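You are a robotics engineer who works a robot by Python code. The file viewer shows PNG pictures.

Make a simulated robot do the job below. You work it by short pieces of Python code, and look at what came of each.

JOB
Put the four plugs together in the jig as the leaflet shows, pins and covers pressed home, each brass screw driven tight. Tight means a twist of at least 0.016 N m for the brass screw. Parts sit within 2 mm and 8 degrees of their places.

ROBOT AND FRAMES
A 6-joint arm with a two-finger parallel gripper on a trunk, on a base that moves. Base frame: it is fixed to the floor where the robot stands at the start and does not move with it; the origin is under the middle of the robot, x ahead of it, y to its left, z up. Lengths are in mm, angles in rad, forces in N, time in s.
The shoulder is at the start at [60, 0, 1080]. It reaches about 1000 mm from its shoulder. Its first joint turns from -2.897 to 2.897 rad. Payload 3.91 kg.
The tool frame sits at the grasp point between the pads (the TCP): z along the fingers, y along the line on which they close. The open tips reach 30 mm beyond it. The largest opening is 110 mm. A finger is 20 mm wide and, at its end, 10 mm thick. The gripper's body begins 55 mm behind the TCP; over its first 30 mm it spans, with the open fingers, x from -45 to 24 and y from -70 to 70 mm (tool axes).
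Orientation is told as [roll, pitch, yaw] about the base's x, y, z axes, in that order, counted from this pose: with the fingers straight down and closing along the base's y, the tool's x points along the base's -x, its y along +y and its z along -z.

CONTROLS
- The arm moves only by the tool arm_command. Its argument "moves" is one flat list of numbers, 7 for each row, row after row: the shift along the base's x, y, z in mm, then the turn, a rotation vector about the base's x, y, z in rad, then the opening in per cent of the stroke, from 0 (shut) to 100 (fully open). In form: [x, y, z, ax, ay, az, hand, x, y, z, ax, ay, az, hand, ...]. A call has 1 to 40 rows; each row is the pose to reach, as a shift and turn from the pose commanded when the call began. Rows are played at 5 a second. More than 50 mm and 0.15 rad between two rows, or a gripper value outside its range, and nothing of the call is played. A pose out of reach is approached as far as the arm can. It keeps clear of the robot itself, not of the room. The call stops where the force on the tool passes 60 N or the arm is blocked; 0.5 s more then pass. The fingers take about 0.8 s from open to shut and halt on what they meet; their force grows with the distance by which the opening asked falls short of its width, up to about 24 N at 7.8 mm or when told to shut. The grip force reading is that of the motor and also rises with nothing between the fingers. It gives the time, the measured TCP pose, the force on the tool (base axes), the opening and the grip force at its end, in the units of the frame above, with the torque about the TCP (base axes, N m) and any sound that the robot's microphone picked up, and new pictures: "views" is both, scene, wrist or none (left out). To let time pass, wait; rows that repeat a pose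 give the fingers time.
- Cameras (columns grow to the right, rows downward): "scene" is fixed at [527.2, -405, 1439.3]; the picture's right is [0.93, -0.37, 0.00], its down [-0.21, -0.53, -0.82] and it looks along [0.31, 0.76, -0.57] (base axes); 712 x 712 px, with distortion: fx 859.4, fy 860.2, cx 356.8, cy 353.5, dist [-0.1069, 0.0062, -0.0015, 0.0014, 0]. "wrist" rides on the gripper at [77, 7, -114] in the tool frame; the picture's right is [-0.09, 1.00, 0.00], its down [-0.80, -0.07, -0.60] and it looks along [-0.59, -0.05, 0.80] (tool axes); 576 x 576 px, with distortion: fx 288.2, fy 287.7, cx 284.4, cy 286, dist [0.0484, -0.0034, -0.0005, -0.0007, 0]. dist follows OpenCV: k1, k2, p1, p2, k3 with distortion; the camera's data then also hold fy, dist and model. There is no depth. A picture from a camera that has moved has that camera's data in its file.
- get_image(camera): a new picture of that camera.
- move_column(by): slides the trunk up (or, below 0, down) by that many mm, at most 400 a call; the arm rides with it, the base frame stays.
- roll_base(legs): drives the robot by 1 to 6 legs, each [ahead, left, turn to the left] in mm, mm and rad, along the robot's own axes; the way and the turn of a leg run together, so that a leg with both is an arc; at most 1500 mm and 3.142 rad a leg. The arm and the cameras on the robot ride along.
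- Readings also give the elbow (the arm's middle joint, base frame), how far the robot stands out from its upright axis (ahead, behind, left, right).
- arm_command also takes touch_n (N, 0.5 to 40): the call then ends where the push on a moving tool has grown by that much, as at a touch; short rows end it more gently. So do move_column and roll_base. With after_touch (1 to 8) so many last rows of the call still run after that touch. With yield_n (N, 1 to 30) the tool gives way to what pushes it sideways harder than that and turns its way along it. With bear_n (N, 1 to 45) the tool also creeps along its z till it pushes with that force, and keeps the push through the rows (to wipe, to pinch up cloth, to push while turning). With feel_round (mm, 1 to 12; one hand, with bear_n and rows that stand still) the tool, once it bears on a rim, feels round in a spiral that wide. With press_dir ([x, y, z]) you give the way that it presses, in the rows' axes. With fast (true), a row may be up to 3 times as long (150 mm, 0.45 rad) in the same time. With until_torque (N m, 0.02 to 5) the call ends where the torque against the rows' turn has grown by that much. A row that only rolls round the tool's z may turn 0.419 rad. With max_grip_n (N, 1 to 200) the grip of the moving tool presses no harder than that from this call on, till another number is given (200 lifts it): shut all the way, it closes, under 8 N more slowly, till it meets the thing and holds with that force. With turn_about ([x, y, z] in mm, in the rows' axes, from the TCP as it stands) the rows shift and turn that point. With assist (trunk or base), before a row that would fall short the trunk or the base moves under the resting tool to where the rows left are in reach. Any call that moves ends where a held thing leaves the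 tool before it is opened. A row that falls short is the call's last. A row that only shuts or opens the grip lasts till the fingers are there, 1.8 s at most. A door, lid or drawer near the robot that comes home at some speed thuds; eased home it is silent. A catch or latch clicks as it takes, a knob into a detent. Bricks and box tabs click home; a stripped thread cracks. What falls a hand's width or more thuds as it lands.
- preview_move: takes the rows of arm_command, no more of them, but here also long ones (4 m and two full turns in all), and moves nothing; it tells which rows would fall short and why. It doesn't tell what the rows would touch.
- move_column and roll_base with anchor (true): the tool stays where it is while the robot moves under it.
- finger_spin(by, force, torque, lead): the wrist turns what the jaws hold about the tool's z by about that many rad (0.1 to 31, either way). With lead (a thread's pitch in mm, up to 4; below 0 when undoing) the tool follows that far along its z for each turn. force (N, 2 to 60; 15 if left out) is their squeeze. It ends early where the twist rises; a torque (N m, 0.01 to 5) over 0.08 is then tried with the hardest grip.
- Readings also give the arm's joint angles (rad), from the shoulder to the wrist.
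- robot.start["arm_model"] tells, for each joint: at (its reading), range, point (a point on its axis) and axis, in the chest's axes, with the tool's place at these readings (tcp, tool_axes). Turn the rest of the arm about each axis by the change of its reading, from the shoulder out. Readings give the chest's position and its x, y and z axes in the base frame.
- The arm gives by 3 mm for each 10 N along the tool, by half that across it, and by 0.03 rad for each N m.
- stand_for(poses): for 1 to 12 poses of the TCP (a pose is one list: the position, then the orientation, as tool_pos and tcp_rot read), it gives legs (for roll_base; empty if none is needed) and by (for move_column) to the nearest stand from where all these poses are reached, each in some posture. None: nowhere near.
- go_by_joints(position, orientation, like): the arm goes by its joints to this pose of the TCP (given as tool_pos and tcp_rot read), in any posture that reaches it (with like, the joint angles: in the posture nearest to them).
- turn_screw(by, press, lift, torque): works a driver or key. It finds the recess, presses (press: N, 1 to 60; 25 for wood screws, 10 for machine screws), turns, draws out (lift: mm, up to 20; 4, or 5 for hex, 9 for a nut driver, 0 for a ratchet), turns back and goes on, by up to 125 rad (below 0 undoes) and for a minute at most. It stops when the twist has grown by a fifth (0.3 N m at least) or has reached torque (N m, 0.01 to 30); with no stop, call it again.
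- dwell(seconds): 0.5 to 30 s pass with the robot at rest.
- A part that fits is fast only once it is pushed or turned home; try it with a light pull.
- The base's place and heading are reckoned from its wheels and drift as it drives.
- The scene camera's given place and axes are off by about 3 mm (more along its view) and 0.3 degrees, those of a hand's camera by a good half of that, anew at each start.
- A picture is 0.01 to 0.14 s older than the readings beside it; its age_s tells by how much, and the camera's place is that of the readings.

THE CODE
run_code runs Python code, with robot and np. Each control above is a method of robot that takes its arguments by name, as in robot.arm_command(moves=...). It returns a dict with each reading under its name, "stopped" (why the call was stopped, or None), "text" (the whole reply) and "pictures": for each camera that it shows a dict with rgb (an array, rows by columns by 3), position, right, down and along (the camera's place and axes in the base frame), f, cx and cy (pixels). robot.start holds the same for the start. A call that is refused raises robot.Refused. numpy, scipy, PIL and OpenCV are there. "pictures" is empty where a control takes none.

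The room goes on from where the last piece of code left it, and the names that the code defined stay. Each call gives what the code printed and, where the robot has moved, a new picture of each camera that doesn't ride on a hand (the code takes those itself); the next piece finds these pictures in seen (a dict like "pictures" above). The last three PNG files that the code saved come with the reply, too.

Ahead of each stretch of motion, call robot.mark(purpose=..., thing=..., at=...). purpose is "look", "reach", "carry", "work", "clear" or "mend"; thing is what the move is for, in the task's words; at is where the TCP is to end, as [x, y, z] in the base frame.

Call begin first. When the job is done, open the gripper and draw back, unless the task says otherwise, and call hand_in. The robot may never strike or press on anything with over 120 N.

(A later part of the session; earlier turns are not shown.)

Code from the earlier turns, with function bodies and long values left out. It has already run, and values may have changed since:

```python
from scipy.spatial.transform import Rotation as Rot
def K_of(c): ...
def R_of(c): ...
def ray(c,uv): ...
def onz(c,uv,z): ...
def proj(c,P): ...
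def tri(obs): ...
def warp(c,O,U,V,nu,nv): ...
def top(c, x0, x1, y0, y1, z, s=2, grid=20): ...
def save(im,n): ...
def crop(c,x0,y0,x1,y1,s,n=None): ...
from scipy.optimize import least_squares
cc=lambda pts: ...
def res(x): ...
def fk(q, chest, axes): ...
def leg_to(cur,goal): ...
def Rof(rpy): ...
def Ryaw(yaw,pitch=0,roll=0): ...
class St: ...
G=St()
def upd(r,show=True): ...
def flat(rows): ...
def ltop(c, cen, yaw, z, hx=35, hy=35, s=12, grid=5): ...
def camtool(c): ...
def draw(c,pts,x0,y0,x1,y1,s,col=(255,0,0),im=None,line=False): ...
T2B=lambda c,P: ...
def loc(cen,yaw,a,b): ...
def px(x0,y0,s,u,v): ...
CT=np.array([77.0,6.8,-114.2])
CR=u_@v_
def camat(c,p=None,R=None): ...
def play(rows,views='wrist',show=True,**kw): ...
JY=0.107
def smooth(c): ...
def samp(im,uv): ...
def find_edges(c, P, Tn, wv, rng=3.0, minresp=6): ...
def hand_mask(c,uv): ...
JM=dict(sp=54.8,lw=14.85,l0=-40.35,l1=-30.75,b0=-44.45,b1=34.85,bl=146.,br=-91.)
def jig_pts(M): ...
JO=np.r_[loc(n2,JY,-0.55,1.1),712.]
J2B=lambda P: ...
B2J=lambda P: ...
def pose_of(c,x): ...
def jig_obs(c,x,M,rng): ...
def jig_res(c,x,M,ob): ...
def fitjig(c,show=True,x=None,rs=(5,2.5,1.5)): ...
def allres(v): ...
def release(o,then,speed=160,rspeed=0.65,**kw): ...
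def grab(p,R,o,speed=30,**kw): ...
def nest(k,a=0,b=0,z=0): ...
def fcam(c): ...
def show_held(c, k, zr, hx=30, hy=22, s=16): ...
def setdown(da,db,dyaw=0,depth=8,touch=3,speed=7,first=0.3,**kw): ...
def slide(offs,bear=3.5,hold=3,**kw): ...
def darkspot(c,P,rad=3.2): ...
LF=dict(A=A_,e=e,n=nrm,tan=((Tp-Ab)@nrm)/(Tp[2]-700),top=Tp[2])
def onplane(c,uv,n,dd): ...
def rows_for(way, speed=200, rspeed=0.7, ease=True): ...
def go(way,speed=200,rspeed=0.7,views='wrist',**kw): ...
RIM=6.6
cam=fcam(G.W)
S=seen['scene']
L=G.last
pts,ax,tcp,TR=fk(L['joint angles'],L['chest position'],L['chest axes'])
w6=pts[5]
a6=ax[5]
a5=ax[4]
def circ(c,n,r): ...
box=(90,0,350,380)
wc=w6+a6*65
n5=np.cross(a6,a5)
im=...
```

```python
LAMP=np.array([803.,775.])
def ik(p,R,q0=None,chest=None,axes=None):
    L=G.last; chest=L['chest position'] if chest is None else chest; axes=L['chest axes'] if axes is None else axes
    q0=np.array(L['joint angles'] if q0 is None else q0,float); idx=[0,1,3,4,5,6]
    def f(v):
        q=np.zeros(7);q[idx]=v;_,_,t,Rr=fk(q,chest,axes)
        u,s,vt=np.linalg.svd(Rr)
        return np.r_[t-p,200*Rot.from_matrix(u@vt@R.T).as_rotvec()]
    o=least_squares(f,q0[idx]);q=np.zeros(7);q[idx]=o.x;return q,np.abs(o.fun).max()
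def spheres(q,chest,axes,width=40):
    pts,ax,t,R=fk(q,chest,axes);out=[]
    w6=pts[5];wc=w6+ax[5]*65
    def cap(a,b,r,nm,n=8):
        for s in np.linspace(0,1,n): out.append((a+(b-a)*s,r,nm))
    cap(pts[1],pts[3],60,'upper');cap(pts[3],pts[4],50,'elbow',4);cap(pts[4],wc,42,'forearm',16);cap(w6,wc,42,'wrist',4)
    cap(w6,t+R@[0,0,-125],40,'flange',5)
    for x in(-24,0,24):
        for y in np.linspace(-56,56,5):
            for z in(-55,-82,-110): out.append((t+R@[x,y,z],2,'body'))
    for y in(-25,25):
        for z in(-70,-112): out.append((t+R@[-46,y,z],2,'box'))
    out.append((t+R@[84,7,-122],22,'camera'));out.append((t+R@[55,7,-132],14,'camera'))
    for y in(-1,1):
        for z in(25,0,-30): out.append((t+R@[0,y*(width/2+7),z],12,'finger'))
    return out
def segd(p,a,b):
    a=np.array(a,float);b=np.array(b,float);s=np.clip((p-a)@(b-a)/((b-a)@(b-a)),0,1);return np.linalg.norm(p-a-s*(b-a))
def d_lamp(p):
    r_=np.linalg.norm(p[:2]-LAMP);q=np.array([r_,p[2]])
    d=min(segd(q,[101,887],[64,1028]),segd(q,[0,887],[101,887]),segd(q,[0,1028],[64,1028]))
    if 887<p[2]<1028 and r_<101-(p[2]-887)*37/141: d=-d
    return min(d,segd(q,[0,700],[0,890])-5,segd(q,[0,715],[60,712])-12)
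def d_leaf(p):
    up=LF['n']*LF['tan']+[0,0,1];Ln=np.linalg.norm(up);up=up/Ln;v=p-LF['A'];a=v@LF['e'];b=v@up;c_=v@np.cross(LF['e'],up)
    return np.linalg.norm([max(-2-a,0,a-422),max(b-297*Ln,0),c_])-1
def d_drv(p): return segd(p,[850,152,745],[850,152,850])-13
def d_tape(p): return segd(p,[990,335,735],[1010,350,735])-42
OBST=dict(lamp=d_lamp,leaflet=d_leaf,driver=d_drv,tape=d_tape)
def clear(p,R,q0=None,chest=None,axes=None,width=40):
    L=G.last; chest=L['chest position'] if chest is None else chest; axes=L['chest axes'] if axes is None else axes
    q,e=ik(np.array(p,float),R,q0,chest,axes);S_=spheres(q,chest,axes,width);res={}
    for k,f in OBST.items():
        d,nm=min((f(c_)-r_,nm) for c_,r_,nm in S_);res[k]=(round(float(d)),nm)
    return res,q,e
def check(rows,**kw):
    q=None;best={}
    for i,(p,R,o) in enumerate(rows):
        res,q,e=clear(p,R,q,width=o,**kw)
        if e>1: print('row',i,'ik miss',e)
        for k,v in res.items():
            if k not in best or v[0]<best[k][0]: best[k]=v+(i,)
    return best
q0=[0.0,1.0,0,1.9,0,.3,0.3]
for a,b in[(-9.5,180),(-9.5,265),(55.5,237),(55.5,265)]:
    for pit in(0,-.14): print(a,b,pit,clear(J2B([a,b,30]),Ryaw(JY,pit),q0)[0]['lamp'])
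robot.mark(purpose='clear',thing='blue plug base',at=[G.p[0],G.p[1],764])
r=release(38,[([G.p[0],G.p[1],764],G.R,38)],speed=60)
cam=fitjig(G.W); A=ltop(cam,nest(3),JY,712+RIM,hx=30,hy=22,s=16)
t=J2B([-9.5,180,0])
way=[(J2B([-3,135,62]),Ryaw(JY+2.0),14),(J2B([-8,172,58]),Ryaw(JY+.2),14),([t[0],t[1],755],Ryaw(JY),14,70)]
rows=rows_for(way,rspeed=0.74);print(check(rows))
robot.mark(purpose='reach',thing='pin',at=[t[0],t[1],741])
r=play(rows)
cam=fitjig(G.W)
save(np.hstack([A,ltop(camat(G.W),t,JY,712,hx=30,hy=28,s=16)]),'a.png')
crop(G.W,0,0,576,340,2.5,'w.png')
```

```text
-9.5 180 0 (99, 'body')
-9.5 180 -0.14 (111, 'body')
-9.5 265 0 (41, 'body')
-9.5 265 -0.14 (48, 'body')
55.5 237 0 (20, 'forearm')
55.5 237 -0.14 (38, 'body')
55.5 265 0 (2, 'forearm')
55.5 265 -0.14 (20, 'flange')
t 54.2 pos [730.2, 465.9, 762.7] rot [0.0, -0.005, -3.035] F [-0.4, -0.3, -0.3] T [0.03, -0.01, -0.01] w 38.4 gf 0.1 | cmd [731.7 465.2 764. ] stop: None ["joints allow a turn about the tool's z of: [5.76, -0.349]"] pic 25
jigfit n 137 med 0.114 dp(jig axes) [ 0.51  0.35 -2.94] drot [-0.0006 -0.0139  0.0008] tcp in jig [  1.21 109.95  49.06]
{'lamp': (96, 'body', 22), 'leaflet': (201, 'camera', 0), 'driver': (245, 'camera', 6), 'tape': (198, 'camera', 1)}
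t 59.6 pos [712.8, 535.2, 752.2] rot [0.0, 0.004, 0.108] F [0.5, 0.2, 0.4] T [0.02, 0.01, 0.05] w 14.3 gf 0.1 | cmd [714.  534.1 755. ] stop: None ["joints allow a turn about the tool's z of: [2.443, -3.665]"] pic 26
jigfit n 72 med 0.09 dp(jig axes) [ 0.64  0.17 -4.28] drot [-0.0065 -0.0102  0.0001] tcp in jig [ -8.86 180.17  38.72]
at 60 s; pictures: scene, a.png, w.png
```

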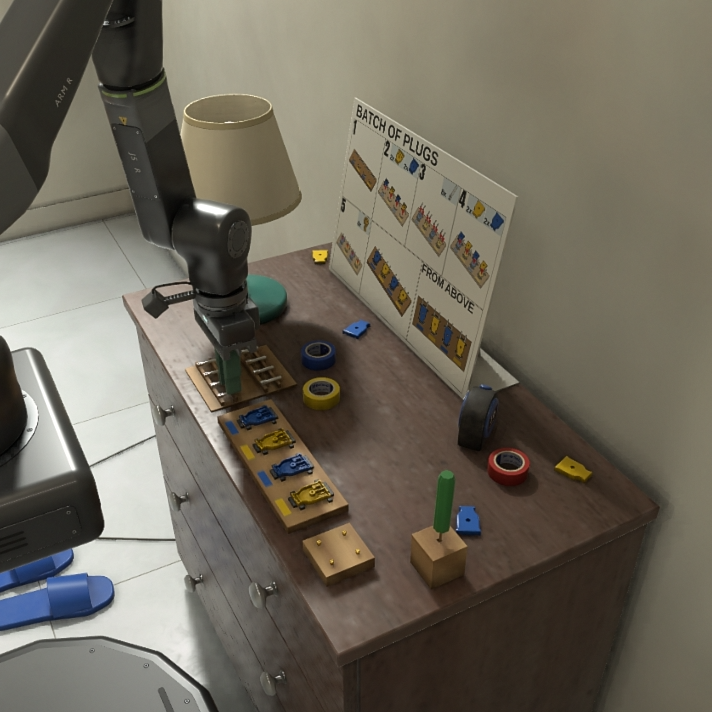

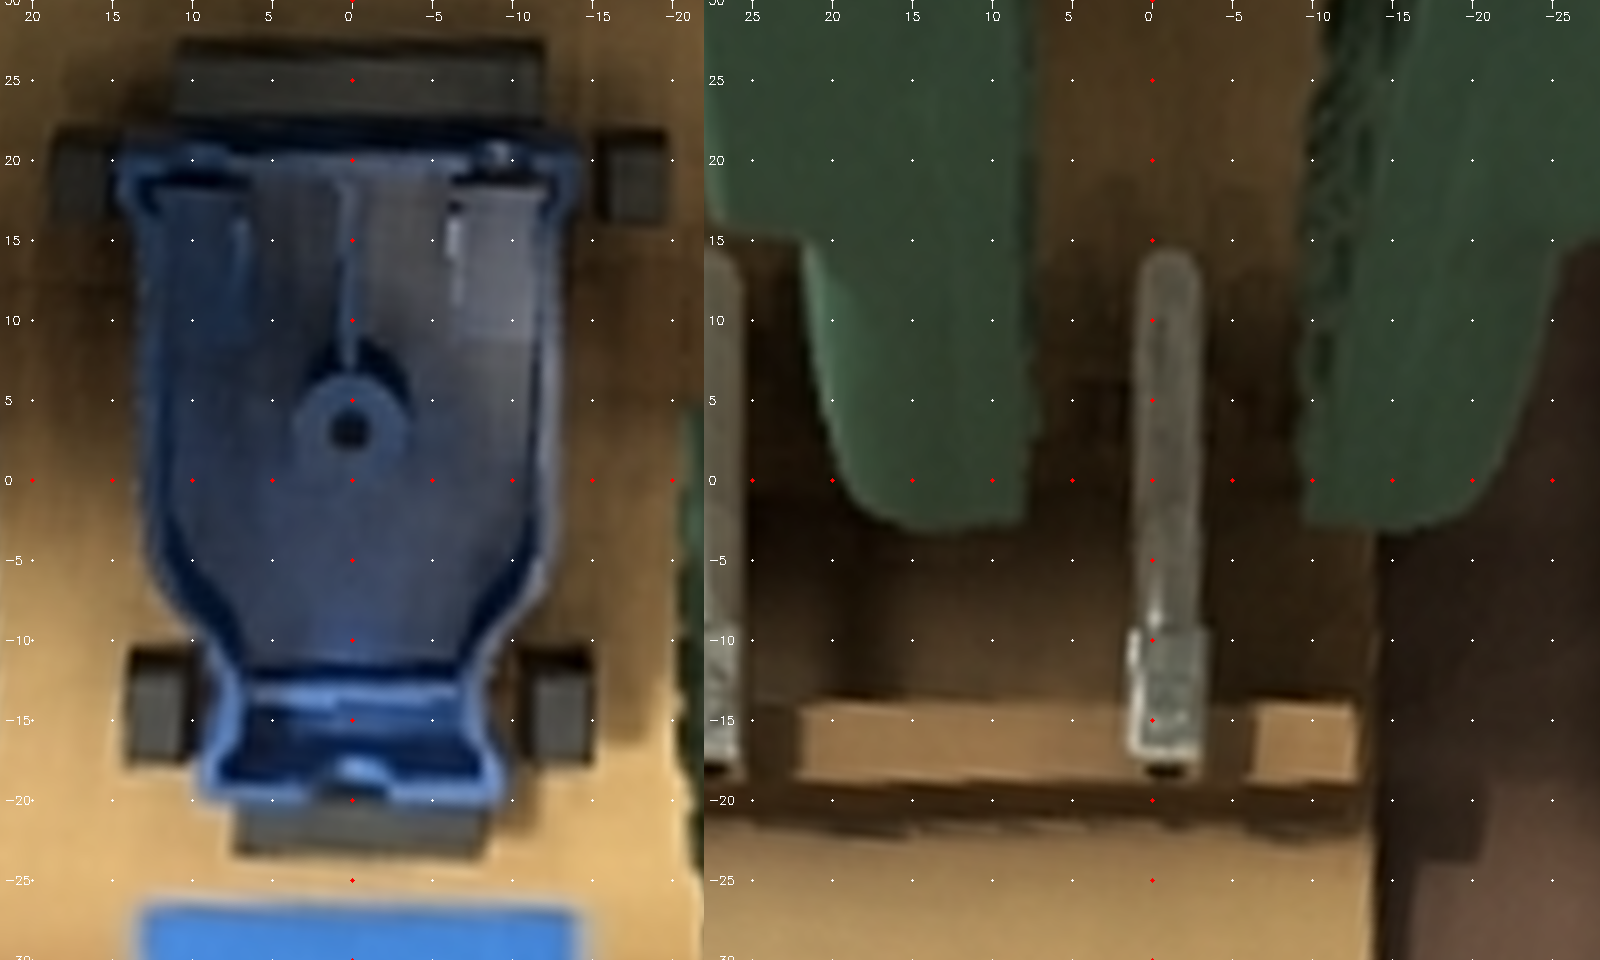

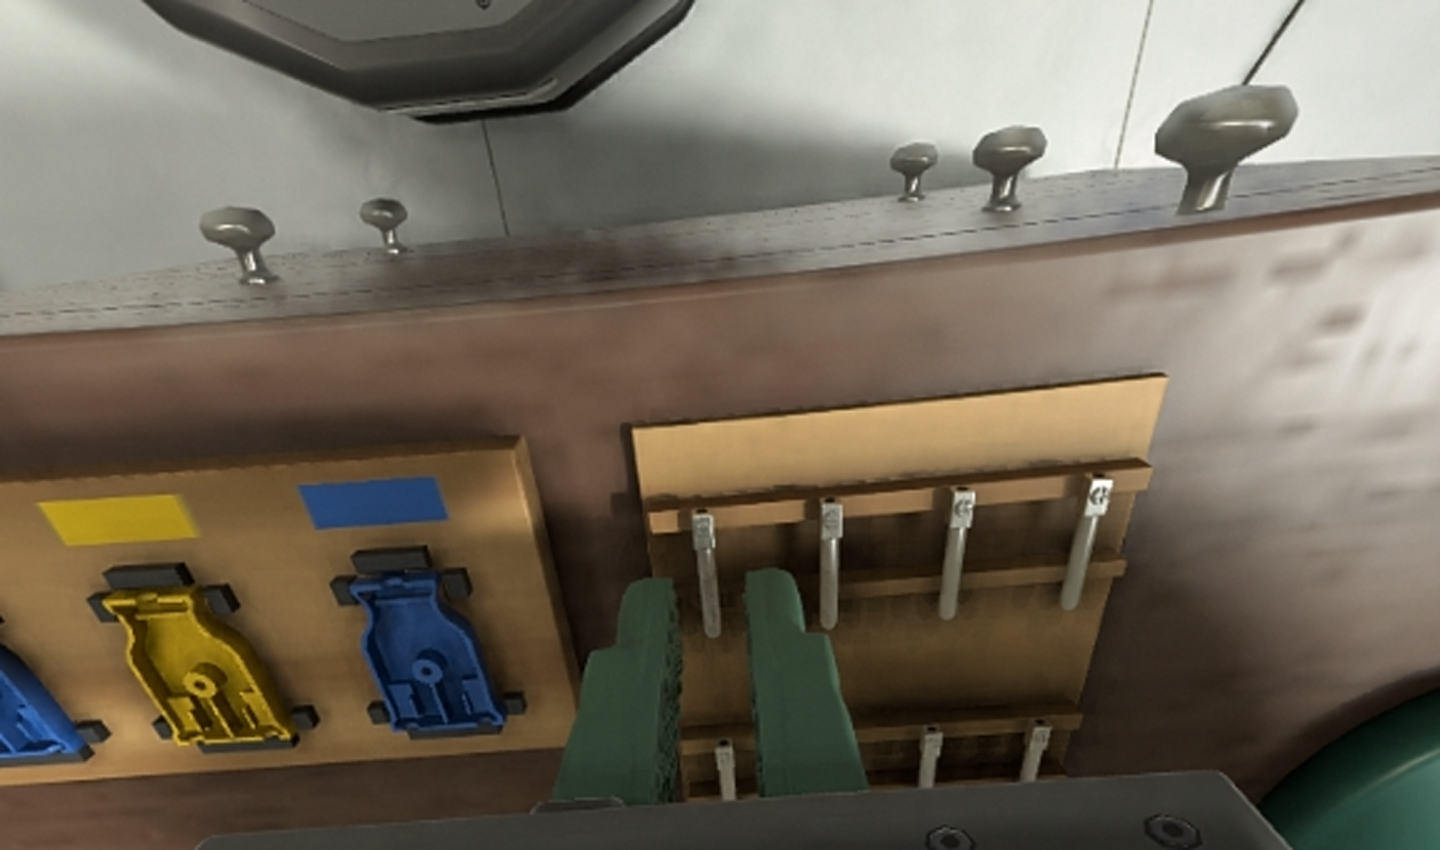

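```python
ids=[5,6,7,8,11,12,13,14,17,18,19,20,23,24,25,26]
def jig_pts(M):
    P=[];N=[];W_=[]
    for k in range(4):
        y=(k-1)*M['sp']; wv=[.5,.5,-1] if k%2==0 else [-.7,0,.7]
        for s in np.linspace(-12,12,9):
            P+=[[M['l0'],y+s,0],[M['l1'],y+s,0]];N+=[[-1,0,0],[1,0,0]];W_+=[wv,wv]
        for s in np.linspace(.2,.8,5):
            x=M['l0']+s*(M['l1']-M['l0']);P+=[[x,y+M['lw'],0],[x,y-M['lw'],0]];N+=[[0,1,0],[0,-1,0]];W_+=[wv,wv]
    for y in np.linspace(-83,138,46):
        P+=[[M['b1'],y,0],[M['b0'],y,0]];N+=[[1,0,0],[-1,0,0]];W_+=[[.6,.6,-.3]]*2
    for x in np.linspace(-40,30,15):
        P+=[[x,M['bl'],0],[x,M['br'],0]];N+=[[0,1,0],[0,-1,0]];W_+=[[.6,.6,-.3]]*2
    return np.array(P,float),np.array(N,float),np.array(W_,float)
obs={i:jig_obs(G.pics[i],G.pics[i]['x'],JM,1.8) for i in ids}
mk=['sp','lw','l0','l1','b0','b1','bl','br']
CT0=CT.copy();CR0=CR.copy();JO0=JO.copy();JY0=JY
def unpack(v):
    M=dict(zip(mk,v[:8]));ct_=CT0+v[8:11];cr_=CR0@Rot.from_rotvec(v[11:14]).as_matrix();jo=JO0+v[14:17];jr=Rot.from_euler('z',JY0+v[17]).as_matrix()
    return M,ct_,cr_,jo,jr
def bres(v):
    M,ct_,cr_,jo,jr=unpack(v);P=jig_pts(M)[0]@jr.T+jo
    r=[(M['l0']+M['l1']+71.1*M['sp']/54.8)*100]+list(v[8:11]/1.2)+list(v[11:14]/.003)
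    for k,i in enumerate(ids):
        c=G.pics[i];x=v[18+6*k:24+6*k];p=c['tp']+x[:3];R=Rot.from_rotvec(x[3:]).as_matrix()@c['tR']
        d=dict(c);d['position']=p+R@ct_;d['right'],d['down'],d['along']=cr_@R.T
        q,nn,ok=obs[i];e=((proj(d,P[ok])-q[ok])*nn[ok]).sum(1)/.2
        r+=list(np.sign(e)*np.sqrt(np.log1p(e*e))*.7)+list(x[:3]/.6)+list(x[3:]/.0015)+list((p+R@CT0-c['position'])/.9)
    return np.array(r)
v0=np.r_[[JM[k] for k in mk],np.zeros(10),np.concatenate([np.r_[G.pics[i]['fp']-G.pics[i]['tp'],Rot.from_matrix(G.pics[i]['fR']@G.pics[i]['tR'].T).as_rotvec()] for i in ids])]
import time;t0=time.time()
o=least_squares(bres,v0,x_scale='jac',max_nfev=25);v=o.x
M,ct_,cr_,jo,jr=unpack(v)
print(time.time()-t0,{k:round(x,2) for k,x in M.items()},ct_.round(2),v[11:14].round(4),jo.round(2),JY0+v[17])
for k,i in enumerate(ids): 
    c=G.pics[i];x=v[18+6*k:24+6*k];print(i,x[:3].round(2),x[3:].round(4),'vs cmd',((c['tp']+x[:3]-c['cp'])@jr).round(2))
```

```text
10.64492678642273 {'sp': np.float64(54.89), 'lw': np.float64(14.76), 'l0': np.float64(-40.4), 'l1': np.float64(-30.82), 'b0': np.float64(-44.52), 'b1': np.float64(34.8), 'bl': np.float64(141.83), 'br': np.float64(-86.81)} [  77.7     6.35 -114.24] [0.003  0.0016 0.0022] [740.98 356.35 712.79] 0.10779144342501304
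5 [-0.7  -0.24  0.11] [ 0.0008 -0.      0.0003] vs cmd [-1.32  0.22  1.11]
6 [-0.48 -0.09  0.45] [0.0009 0.0005 0.0006] vs cmd [-1.31 -0.51  0.65]
7 [-0.08 -1.16  0.69] [-0.0003 -0.0002  0.0009] vs cmd [-0.2  -0.05  0.69]
8 [-0.66 -0.09  0.1 ] [-0.0001  0.0005  0.0006] vs cmd [-1.36 -0.66  0.3 ]
11 [ 0.63 -0.86 -0.08] [ 0.0019 -0.0024 -0.0007] vs cmd [-0.84  0.83 -0.08]
12 [ 0.09 -0.17  0.85] [ 0.0027 -0.0018 -0.0007] vs cmd [-0.38 -0.14  0.85]
13 [-0.08  0.17  0.68] [ 0.0019 -0.0014  0.0006] vs cmd [0.5  0.43 0.68]
14 [ 0.08  0.4  -1.02] [ 0.002  -0.0015  0.0006] vs cmd [-0.87  1.21  0.88]
17 [ 0.64  0.17 -0.55] [-0.0005  0.0003  0.0016] vs cmd [-0.76 -0.64  1.05]
18 [0.09 0.52 0.5 ] [-0.0024  0.0004 -0.0004] vs cmd [-0.33  0.89  0.5 ]
19 [-0.61 -0.21  1.54] [-0.0018  0.0001 -0.0016] vs cmd [0.03 0.87 1.54]
20 [0.16 0.09 0.52] [-0.0005  0.0016  0.0016] vs cmd [-1.38  0.21  1.12]
23 [-0.34 -1.03  0.14] [-0.0011 -0.0013 -0.0029] vs cmd [-1.3   0.91  0.64]
24 [-0.61  0.66 -0.82] [ 0.0006 -0.0017  0.0006] vs cmd [-1.18 -0.07 -0.82]
25 [ 0.45  0.23 -1.43] [ 0.0024 -0.0025  0.0006] vs cmd [-0.89  1.07 -2.73]
26 [ 0.37 -0.31  0.7 ] [-0.0007 -0.0008 -0.0004] vs cmd [-0.74  0.91 -2.1 ]
at 60 s; pictures: none, as the robot has not moved
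```

```python
JM.update(M);CT=ct_;CR=cr_;JO=jo;JR=jr;JY=JY0+v[17];ZJ=JO[2]
for k,i in enumerate(ids):
    c=G.pics[i];x=v[18+6*k:24+6*k];c['fp']=c['tp']+x[:3];c['fR']=Rot.from_rotvec(x[3:]).as_matrix()@c['tR']
def fitjig(c,show=True,rs=(5,2.5,1.5)):
    x=np.r_[c['tp']-c['cp'],Rot.from_matrix(c['tR']@c['cR'].T).as_rotvec()];x0=x.copy()
    for rng in rs:
        ob=jig_obs(c,x,JM,rng)
        o=least_squares(lambda x:np.r_[jig_res(c,x,JM,ob)/.25,(x-x0)[:3]/.7,(x-x0)[3:]/.0015],x,loss='soft_l1',x_scale=[1,1,1,.005,.005,.005]); x=o.x
    e=jig_res(c,x,JM,ob); c['x']=x; c['fp'],c['fR']=pose_of(c,x)
    if show: print('jigfit n',ob[2].sum(),'med',np.median(abs(e)).round(3),'dp',(x[:3]@JR).round(2),'drot',(x[3:]@JR).round(4),'tcp in jig',B2J(c['fp']).round(2))
    return fcam(c)
def jview(c,a,b,z,hx=20,hy=12,s=24,grid=5): return ltop(fcam(c),J2B([a,b,0]),JY,ZJ+z,hx,hy,s,grid)
save(np.hstack([jview(G.pics[i],-12,180,z,hx=22,hy=9) for z in(1,3) for i in(24,26)]),'a.png')
save(np.hstack([jview(G.pics[i],12,9+54.9*k,z,hx=14,hy=9,s=28) for i,k,z in((20,1,6.6),(20,1,4.1),(24,1,4.1))]),'b.png')
for i in(8,14,20,26):
    print(i,[ (k,(B2J(onz(fcam(G.pics[i]),darkspot(fcam(G.pics[i]),nest(k,3.1,.3,RIM),2.8),ZJ+RIM))-[0,(k-1)*JM['sp'],0]).round(2)) for k in {8:[1],14:[0,1],20:[0,1,2],26:[2,3]}[i]])
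for k,ii in((1,(8,14,20,24)),(2,(20,24,25,26))):
    P,e=tri([(fcam(G.pics[i]),darkspot(fcam(G.pics[i]),nest(k,3.1,.3,RIM),2.8)) for i in ii]);print(B2J(P).round(2),e)
```

```text
8 [(1, array([3.19, 0.48, 6.6 ]))]
14 [(0, array([3.11, 0.25, 6.6 ])), (1, array([3.13, 0.62, 6.6 ]))]
20 [(0, array([3.16, 0.03, 6.6 ])), (1, array([3.17, 0.29, 6.6 ])), (2, array([3.16, 0.6 , 6.6 ]))]
26 [(2, array([3.06, 0.45, 6.6 ])), (3, array([3.56, 0.34, 6.6 ]))]
[3.04 0.55 6.76] [array([ 0.1, -0.1]), array([-0., -0.]), array([ 0.3, -0.1]), array([ 0.6, -0.1])]
[ 3.01 55.49  6.77] [array([-0. , -0.1]), array([0.1, 0. ]), array([-0.1, -0. ]), array([0. , 0.1])]
at 60 s; pictures: a.png, b.png
```

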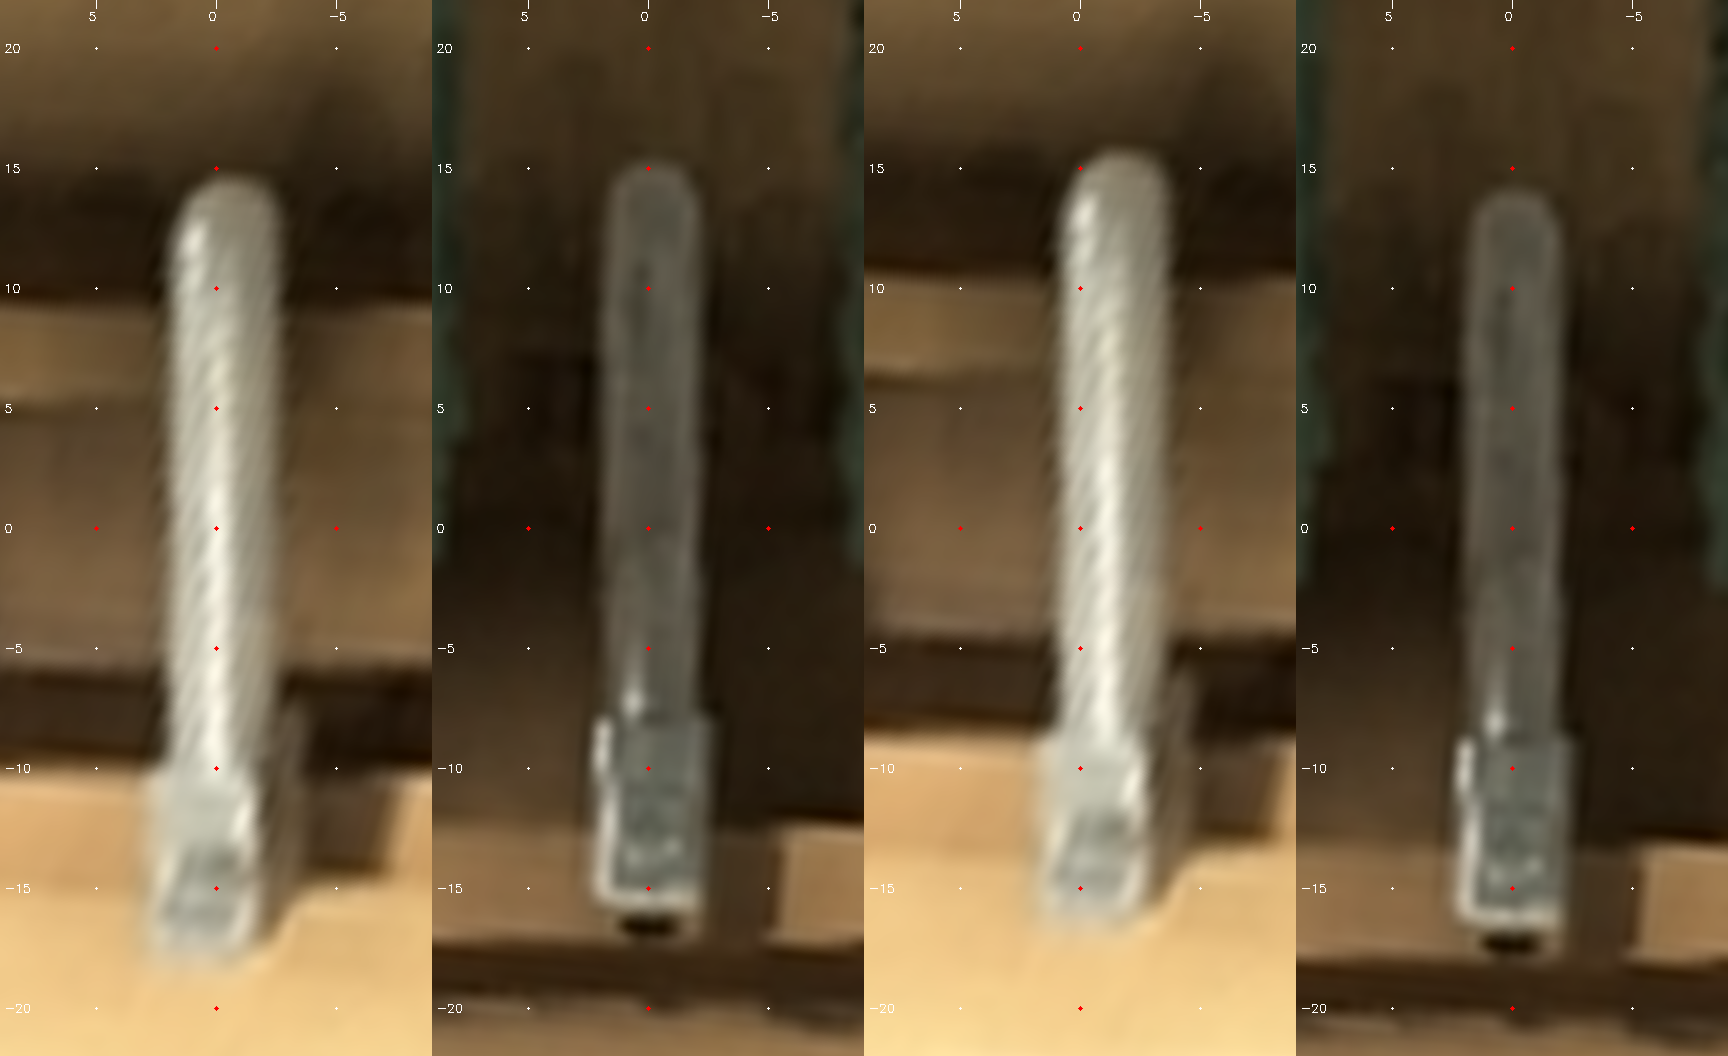

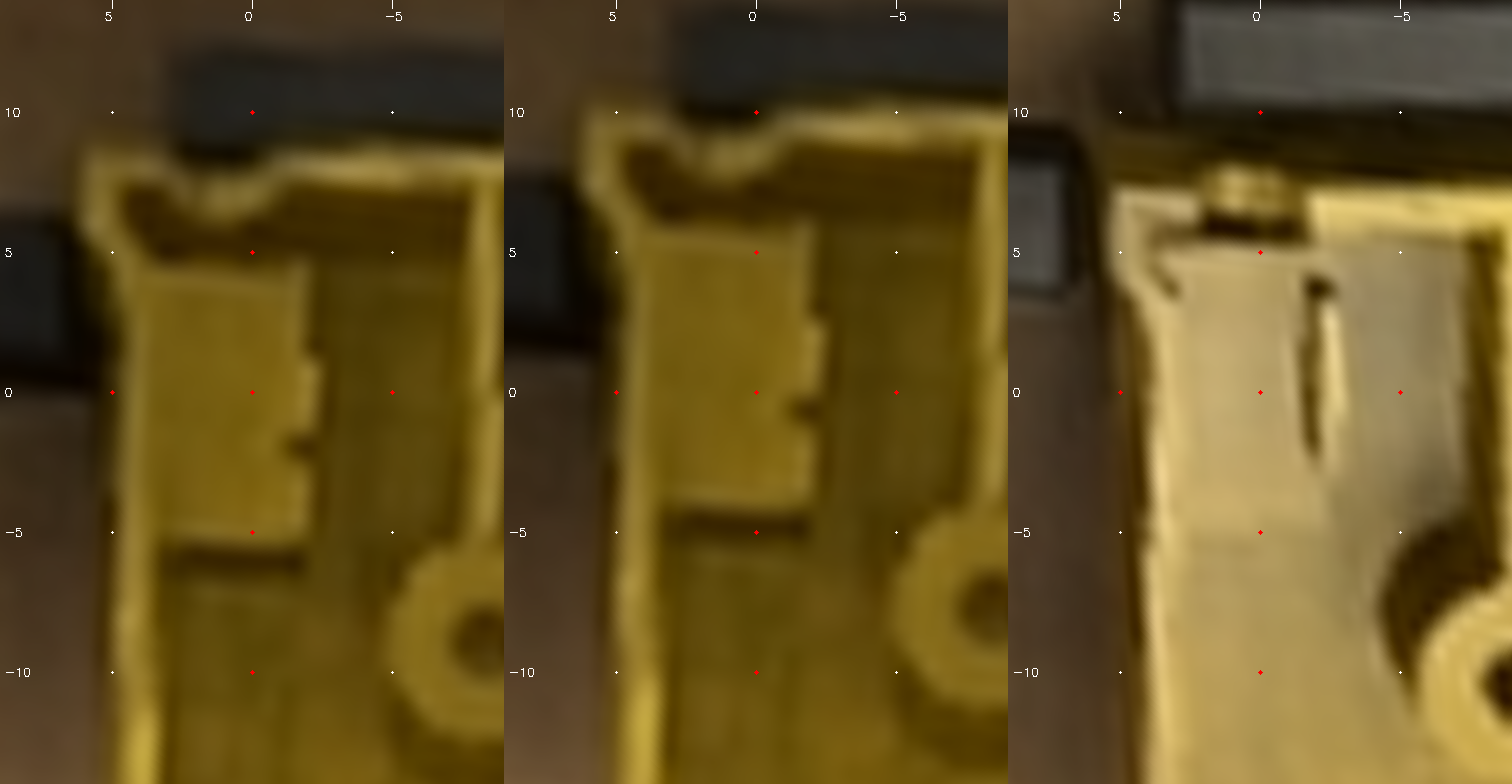

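```python
RIM=6.7
def sync(c,w=0.6):
    G.p=G.p+w*(c['fp']-G.p)
fitjig(G.W); G.p=G.p+JR@np.array([-0.9,0.5,-2.3]); print(B2J(G.p))
def take_pin(a,b,R=None,z0=32.5,z1=26.5):
    R=Ryaw(JY) if R is None else R
    rows=rows_for([(J2B([a,b,z0+2]),R,14)],speed=25,ease=False)
    for z in np.arange(z0,z1-.01,-1.5): rows.append((J2B([a,b,z]),R,14))
    p=rows[-1][0]+[0,0,.3]; rows+=[(p,R,14),(p,R,0)]
    return play(rows,touch_n=2,after_touch=2)
r=take_pin(-4.75,180.4)
fitjig(G.W)
save(np.hstack([jview(G.W,-12,180,1,hx=22,hy=12),jview(G.W,-12,180,3.3,hx=22,hy=12)]),'a.png')
```

```text
jigfit n 93 med 0.275 dp [-0.53  0.63 -2.79] drot [-0.0016  0.0003  0.0004] tcp in jig [ -8.24 180.22  39.42]
[ -8.61236181 180.08783038  39.91277958]
t 62.4 pos [716.6, 535.9, 741.6] rot [-0.002, 0.005, 0.109] F [-0.4, 0.0, 0.2] T [-0.02, 0.0, 0.01] w 2.7 gf 24.1 | cmd [716.9 535.2 739.6] stop: None ["joints allow a turn about the tool's z of: [2.443, -3.665]", 'a touch in row 8; it went on from row 9'] pic 27
jigfit n 82 med 0.159 dp [ 0.07 -0.56  0.91] drot [-0.0018  0.0054  0.0015] tcp in jig [ -4.68 179.84  27.71]
at 62 s; pictures: scene, a.png
```

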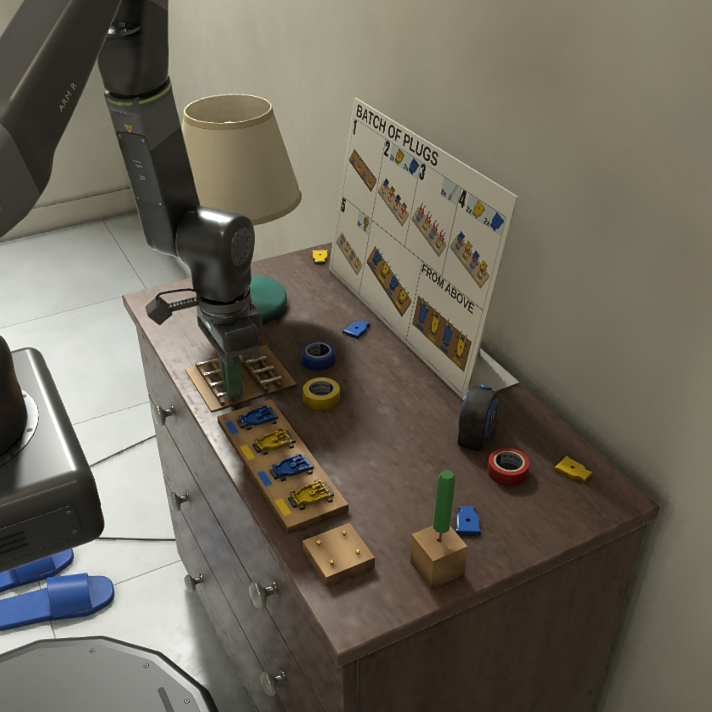

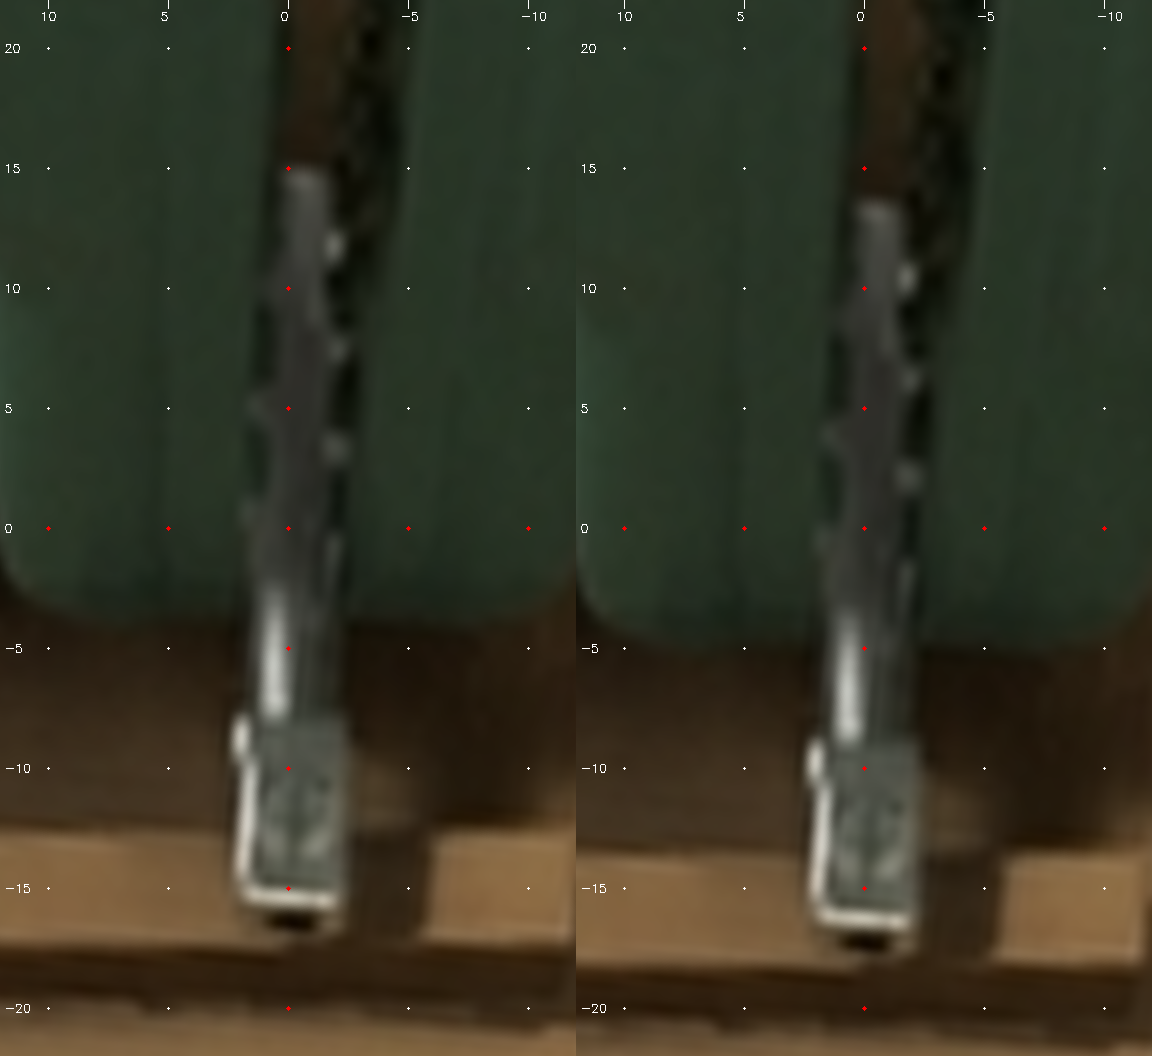

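```python
_play0=play
def play(rows,views='wrist',show=True,**kw):
    r=_play0(rows,views=views,show=False,**kw)
    if 'a touch in row' in r['text']:
        m=np.array(r['tool_pos']); z=G.R[:,2]; G.p=G.p+z*((m-G.p)@z)
        if 'wrist' in r['pictures']: G.W['cp']=G.p.copy()
    if show:
        ex=[l for l in r['text'].split('\n') if l.split(':')[0] not in('time','tool_pos','tcp_rot','ft_force','torque','width','grip_force','joint angles','elbow','trunk travel left (down, up)','robot x, y, heading','stands out','chest position','chest axes',"joints allow a turn about the tool's z of")]
        print('t',r['time'],'posJ',B2J(r['tool_pos']).round(1),'cmdJ',B2J(G.p).round(1),'rot',r['tcp_rot'],'F',r['ft_force'],'T',r['torque'],'w',r['width'],'gf',r['grip_force'],[e[:70] for e in ex],'pic',len(G.pics)-1)
    return r
G.p[2]=741.3
t=nest(3,32.3,9.4,38.5)
robot.mark(purpose='carry',thing='pin',at=list(nest(3,32.3,9.4,34.4)))
r=go([(G.p+[0,0,20],G.R,0,70),(t+[0,3,11],G.R,0),(t,G.R,0,50)],speed=130)
fitjig(G.W)
def pinview(c,k,side,dz=-27.6):
    zc=B2J(c['fp'])[2]+dz+2.3; y=(k-1)*JM['sp']
    return np.hstack([jview(c,12,y+4*side,RIM,hx=20,hy=14,s=24),jview(c,12,y+9.5*side,zc,hx=20,hy=9,s=24)])
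save(pinview(G.W,3,1),'a.png')
```

```text
t 64.2 posJ [ 33.1 119.7  39.7] cmdJ [ 32.3 119.2  38.5] rot [-0.004, 0.001, 0.109] F [-0.3, 0.0, 0.8] T [0.01, -0.01, -0.04] w 2.7 gf 23.8 [] pic 28
jigfit n 147 med 0.115 dp [-0.46 -0.94  0.92] drot [-0.0077 -0.0041  0.0019] tcp in jig [ 31.84 118.24  39.42]
at 64 s; pictures: scene, a.png
```

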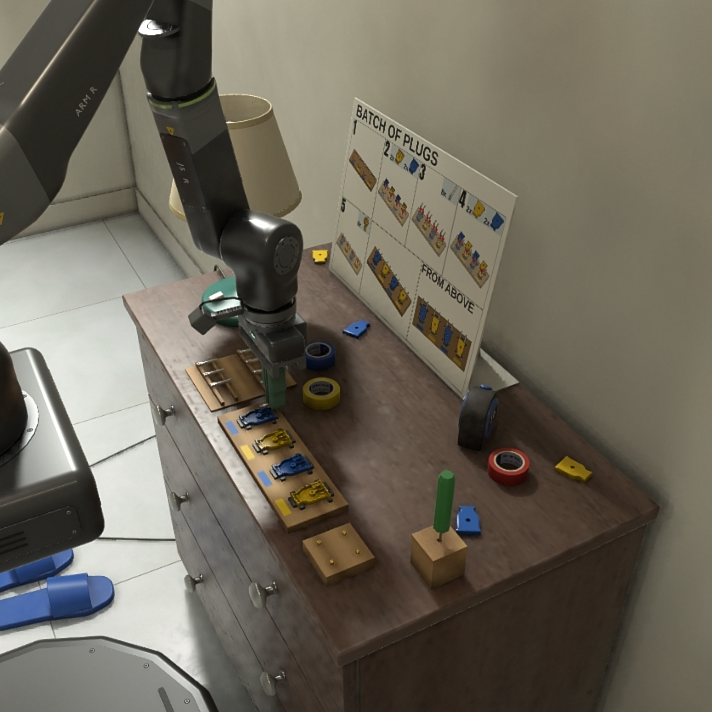

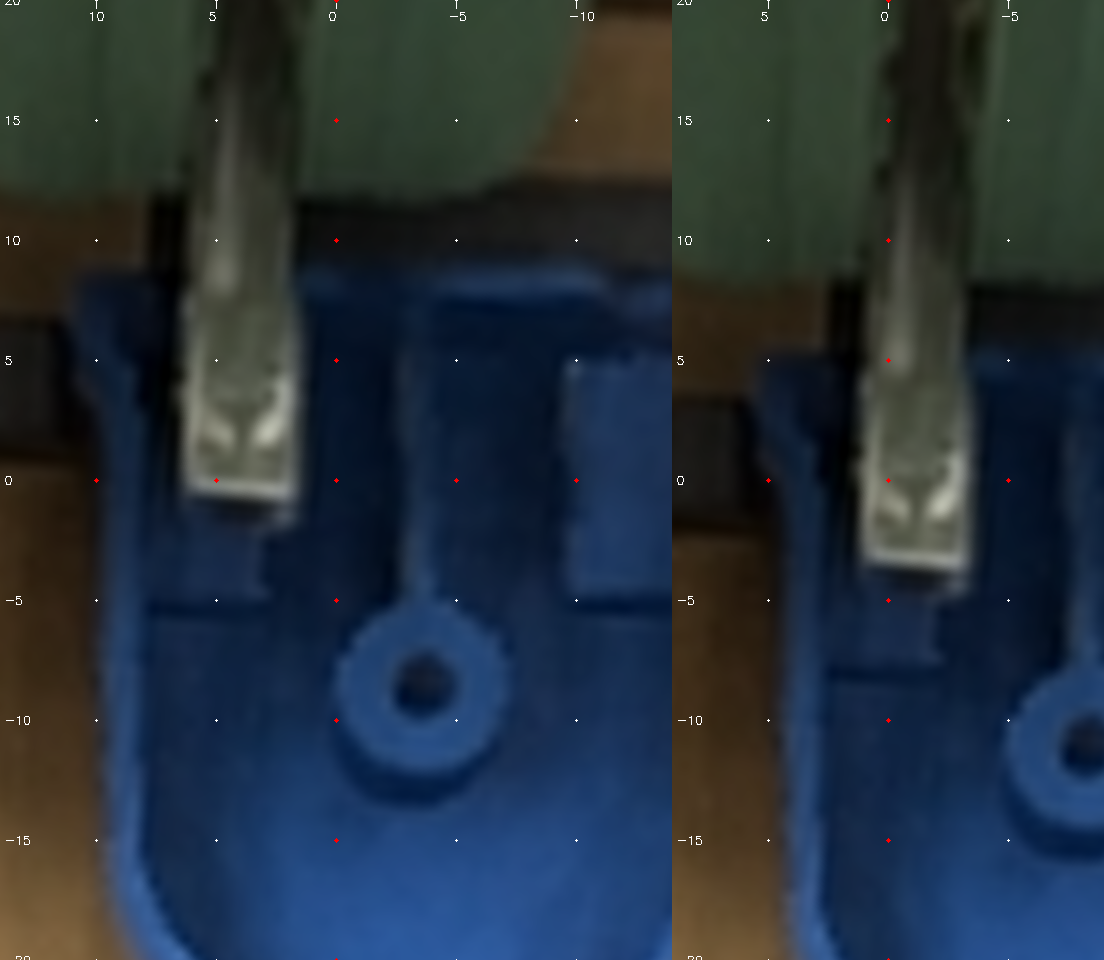

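```python
r=setdown(0.2,0.75,depth=7,touch=2.5,speed=5)
save(pinview(G.W,3,1),'a.png')
```

```text
t 66.8 posJ [ 32.5 121.1  35.3] cmdJ [ 32.5 119.9  35.3] rot [-0.004, 0.002, 0.109] F [-0.6, 0.2, 1.1] T [0.0, 0.0, 0.02] w 2.7 gf 24.4 ['heard: snap', 'stopped in row 9: the force on the tool changed by as much as was aske'] pic 29
jigfit n 141 med 0.124 dp [-0.39 -0.16 -0.69] drot [-0.0076 -0.0036  0.0012] tcp in jig [ 32.11 119.77  34.62]
at 67 s; pictures: scene, a.png
```

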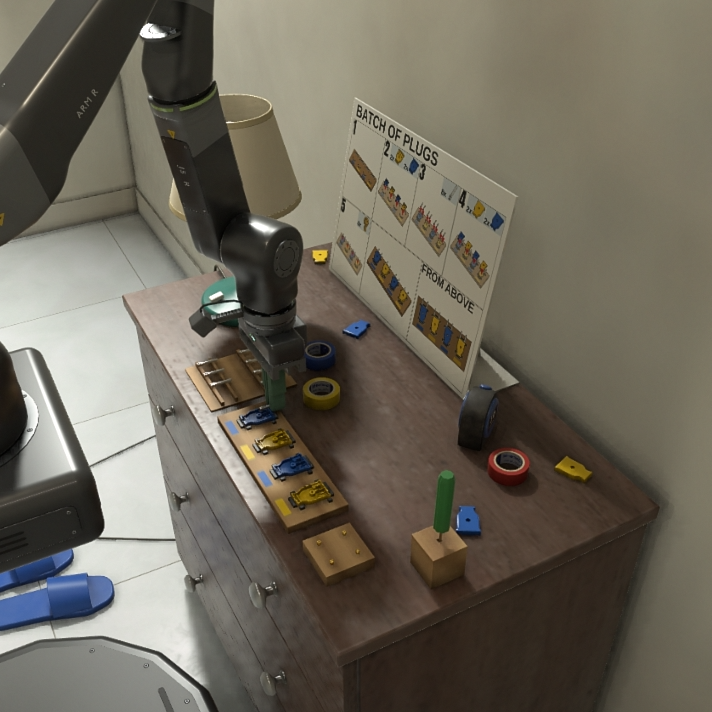

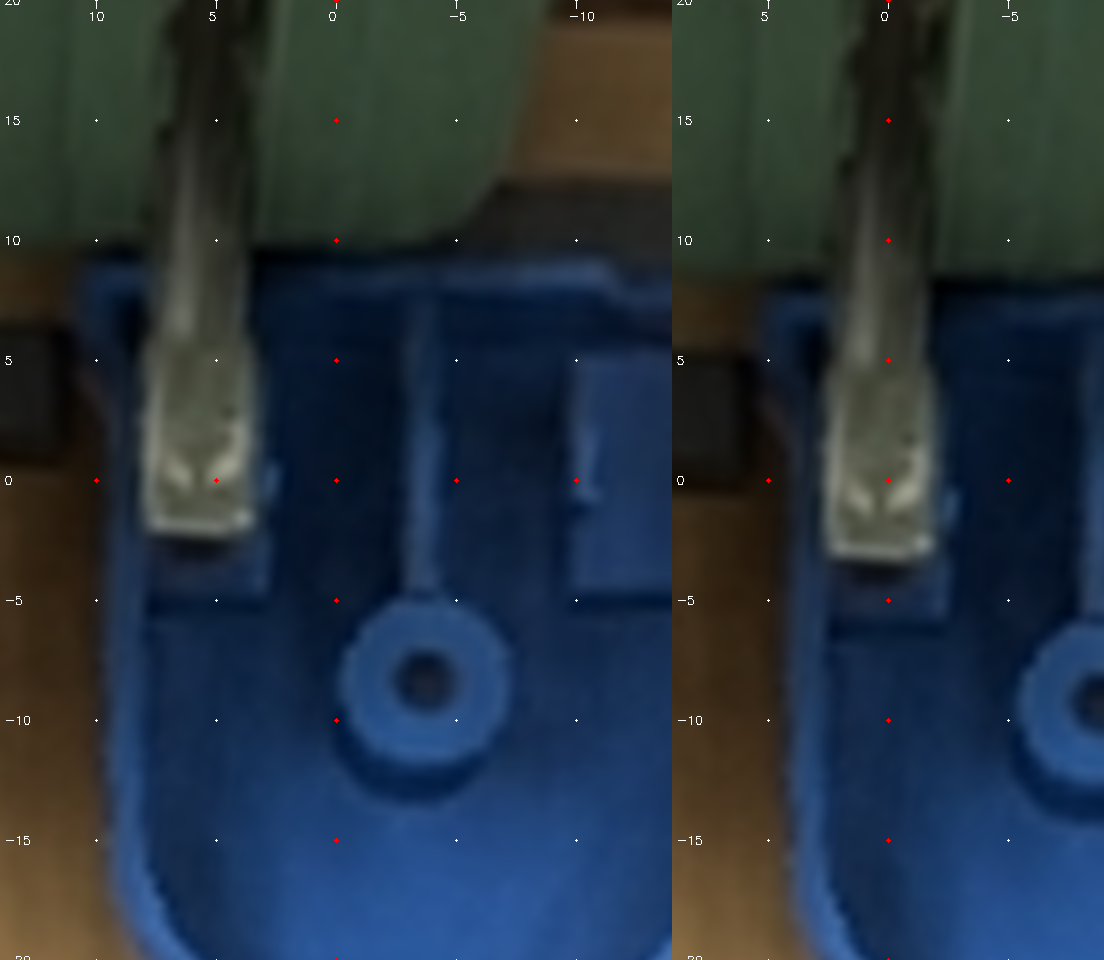

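```python
G.p[2]-=0.6
robot.mark(purpose='clear',thing='pin',at=list(G.p+[0,0,13]))
r=release(10,[(G.p+[0,0,13],G.R,10)],speed=60)
fitjig(G.W); A=np.hstack([jview(G.W,22,109.8+4,RIM,hx=22,hy=14,s=22),jview(G.W,22,109.8+9.5,9.1,hx=22,hy=8,s=22)])
PINS=[(0,208.3),(0,236.3),(0,264.3),(65,180.3),(65,208.3),(65,236.3),(65,264.3)]
t=J2B([-4.75,208.3,38])
robot.mark(purpose='reach',thing='pin',at=list(J2B([-4.75,208.3,29])))
r=go([(t+[2,-8,10],G.R,14),(t,G.R,14,60)],speed=150)
save(np.hstack([A,ltop(camat(G.W),t,JY,ZJ+1,hx=22,hy=14,s=22)]),'a.png')
```

```text
t 68.2 posJ [ 32.9 120.   48.4] cmdJ [ 32.5 119.9  47.7] rot [-0.004, 0.002, 0.109] F [0.4, 0.6, 0.4] T [0.01, 0.0, -0.03] w 9.5 gf 0.0 [] pic 30
jigfit n 152 med 0.099 dp [-0.36  0.26  0.54] drot [-0.0065 -0.0041  0.0015] tcp in jig [ 32.14 120.19  48.25]
t 70.2 posJ [ -4.7 209.8  36.5] cmdJ [ -4.8 208.3  38. ] rot [-0.007, 0.005, 0.111] F [0.3, 0.3, 0.5] T [0.01, 0.0, 0.03] w 14.2 gf 0.1 [] pic 31
at 70 s; pictures: scene, a.png
```

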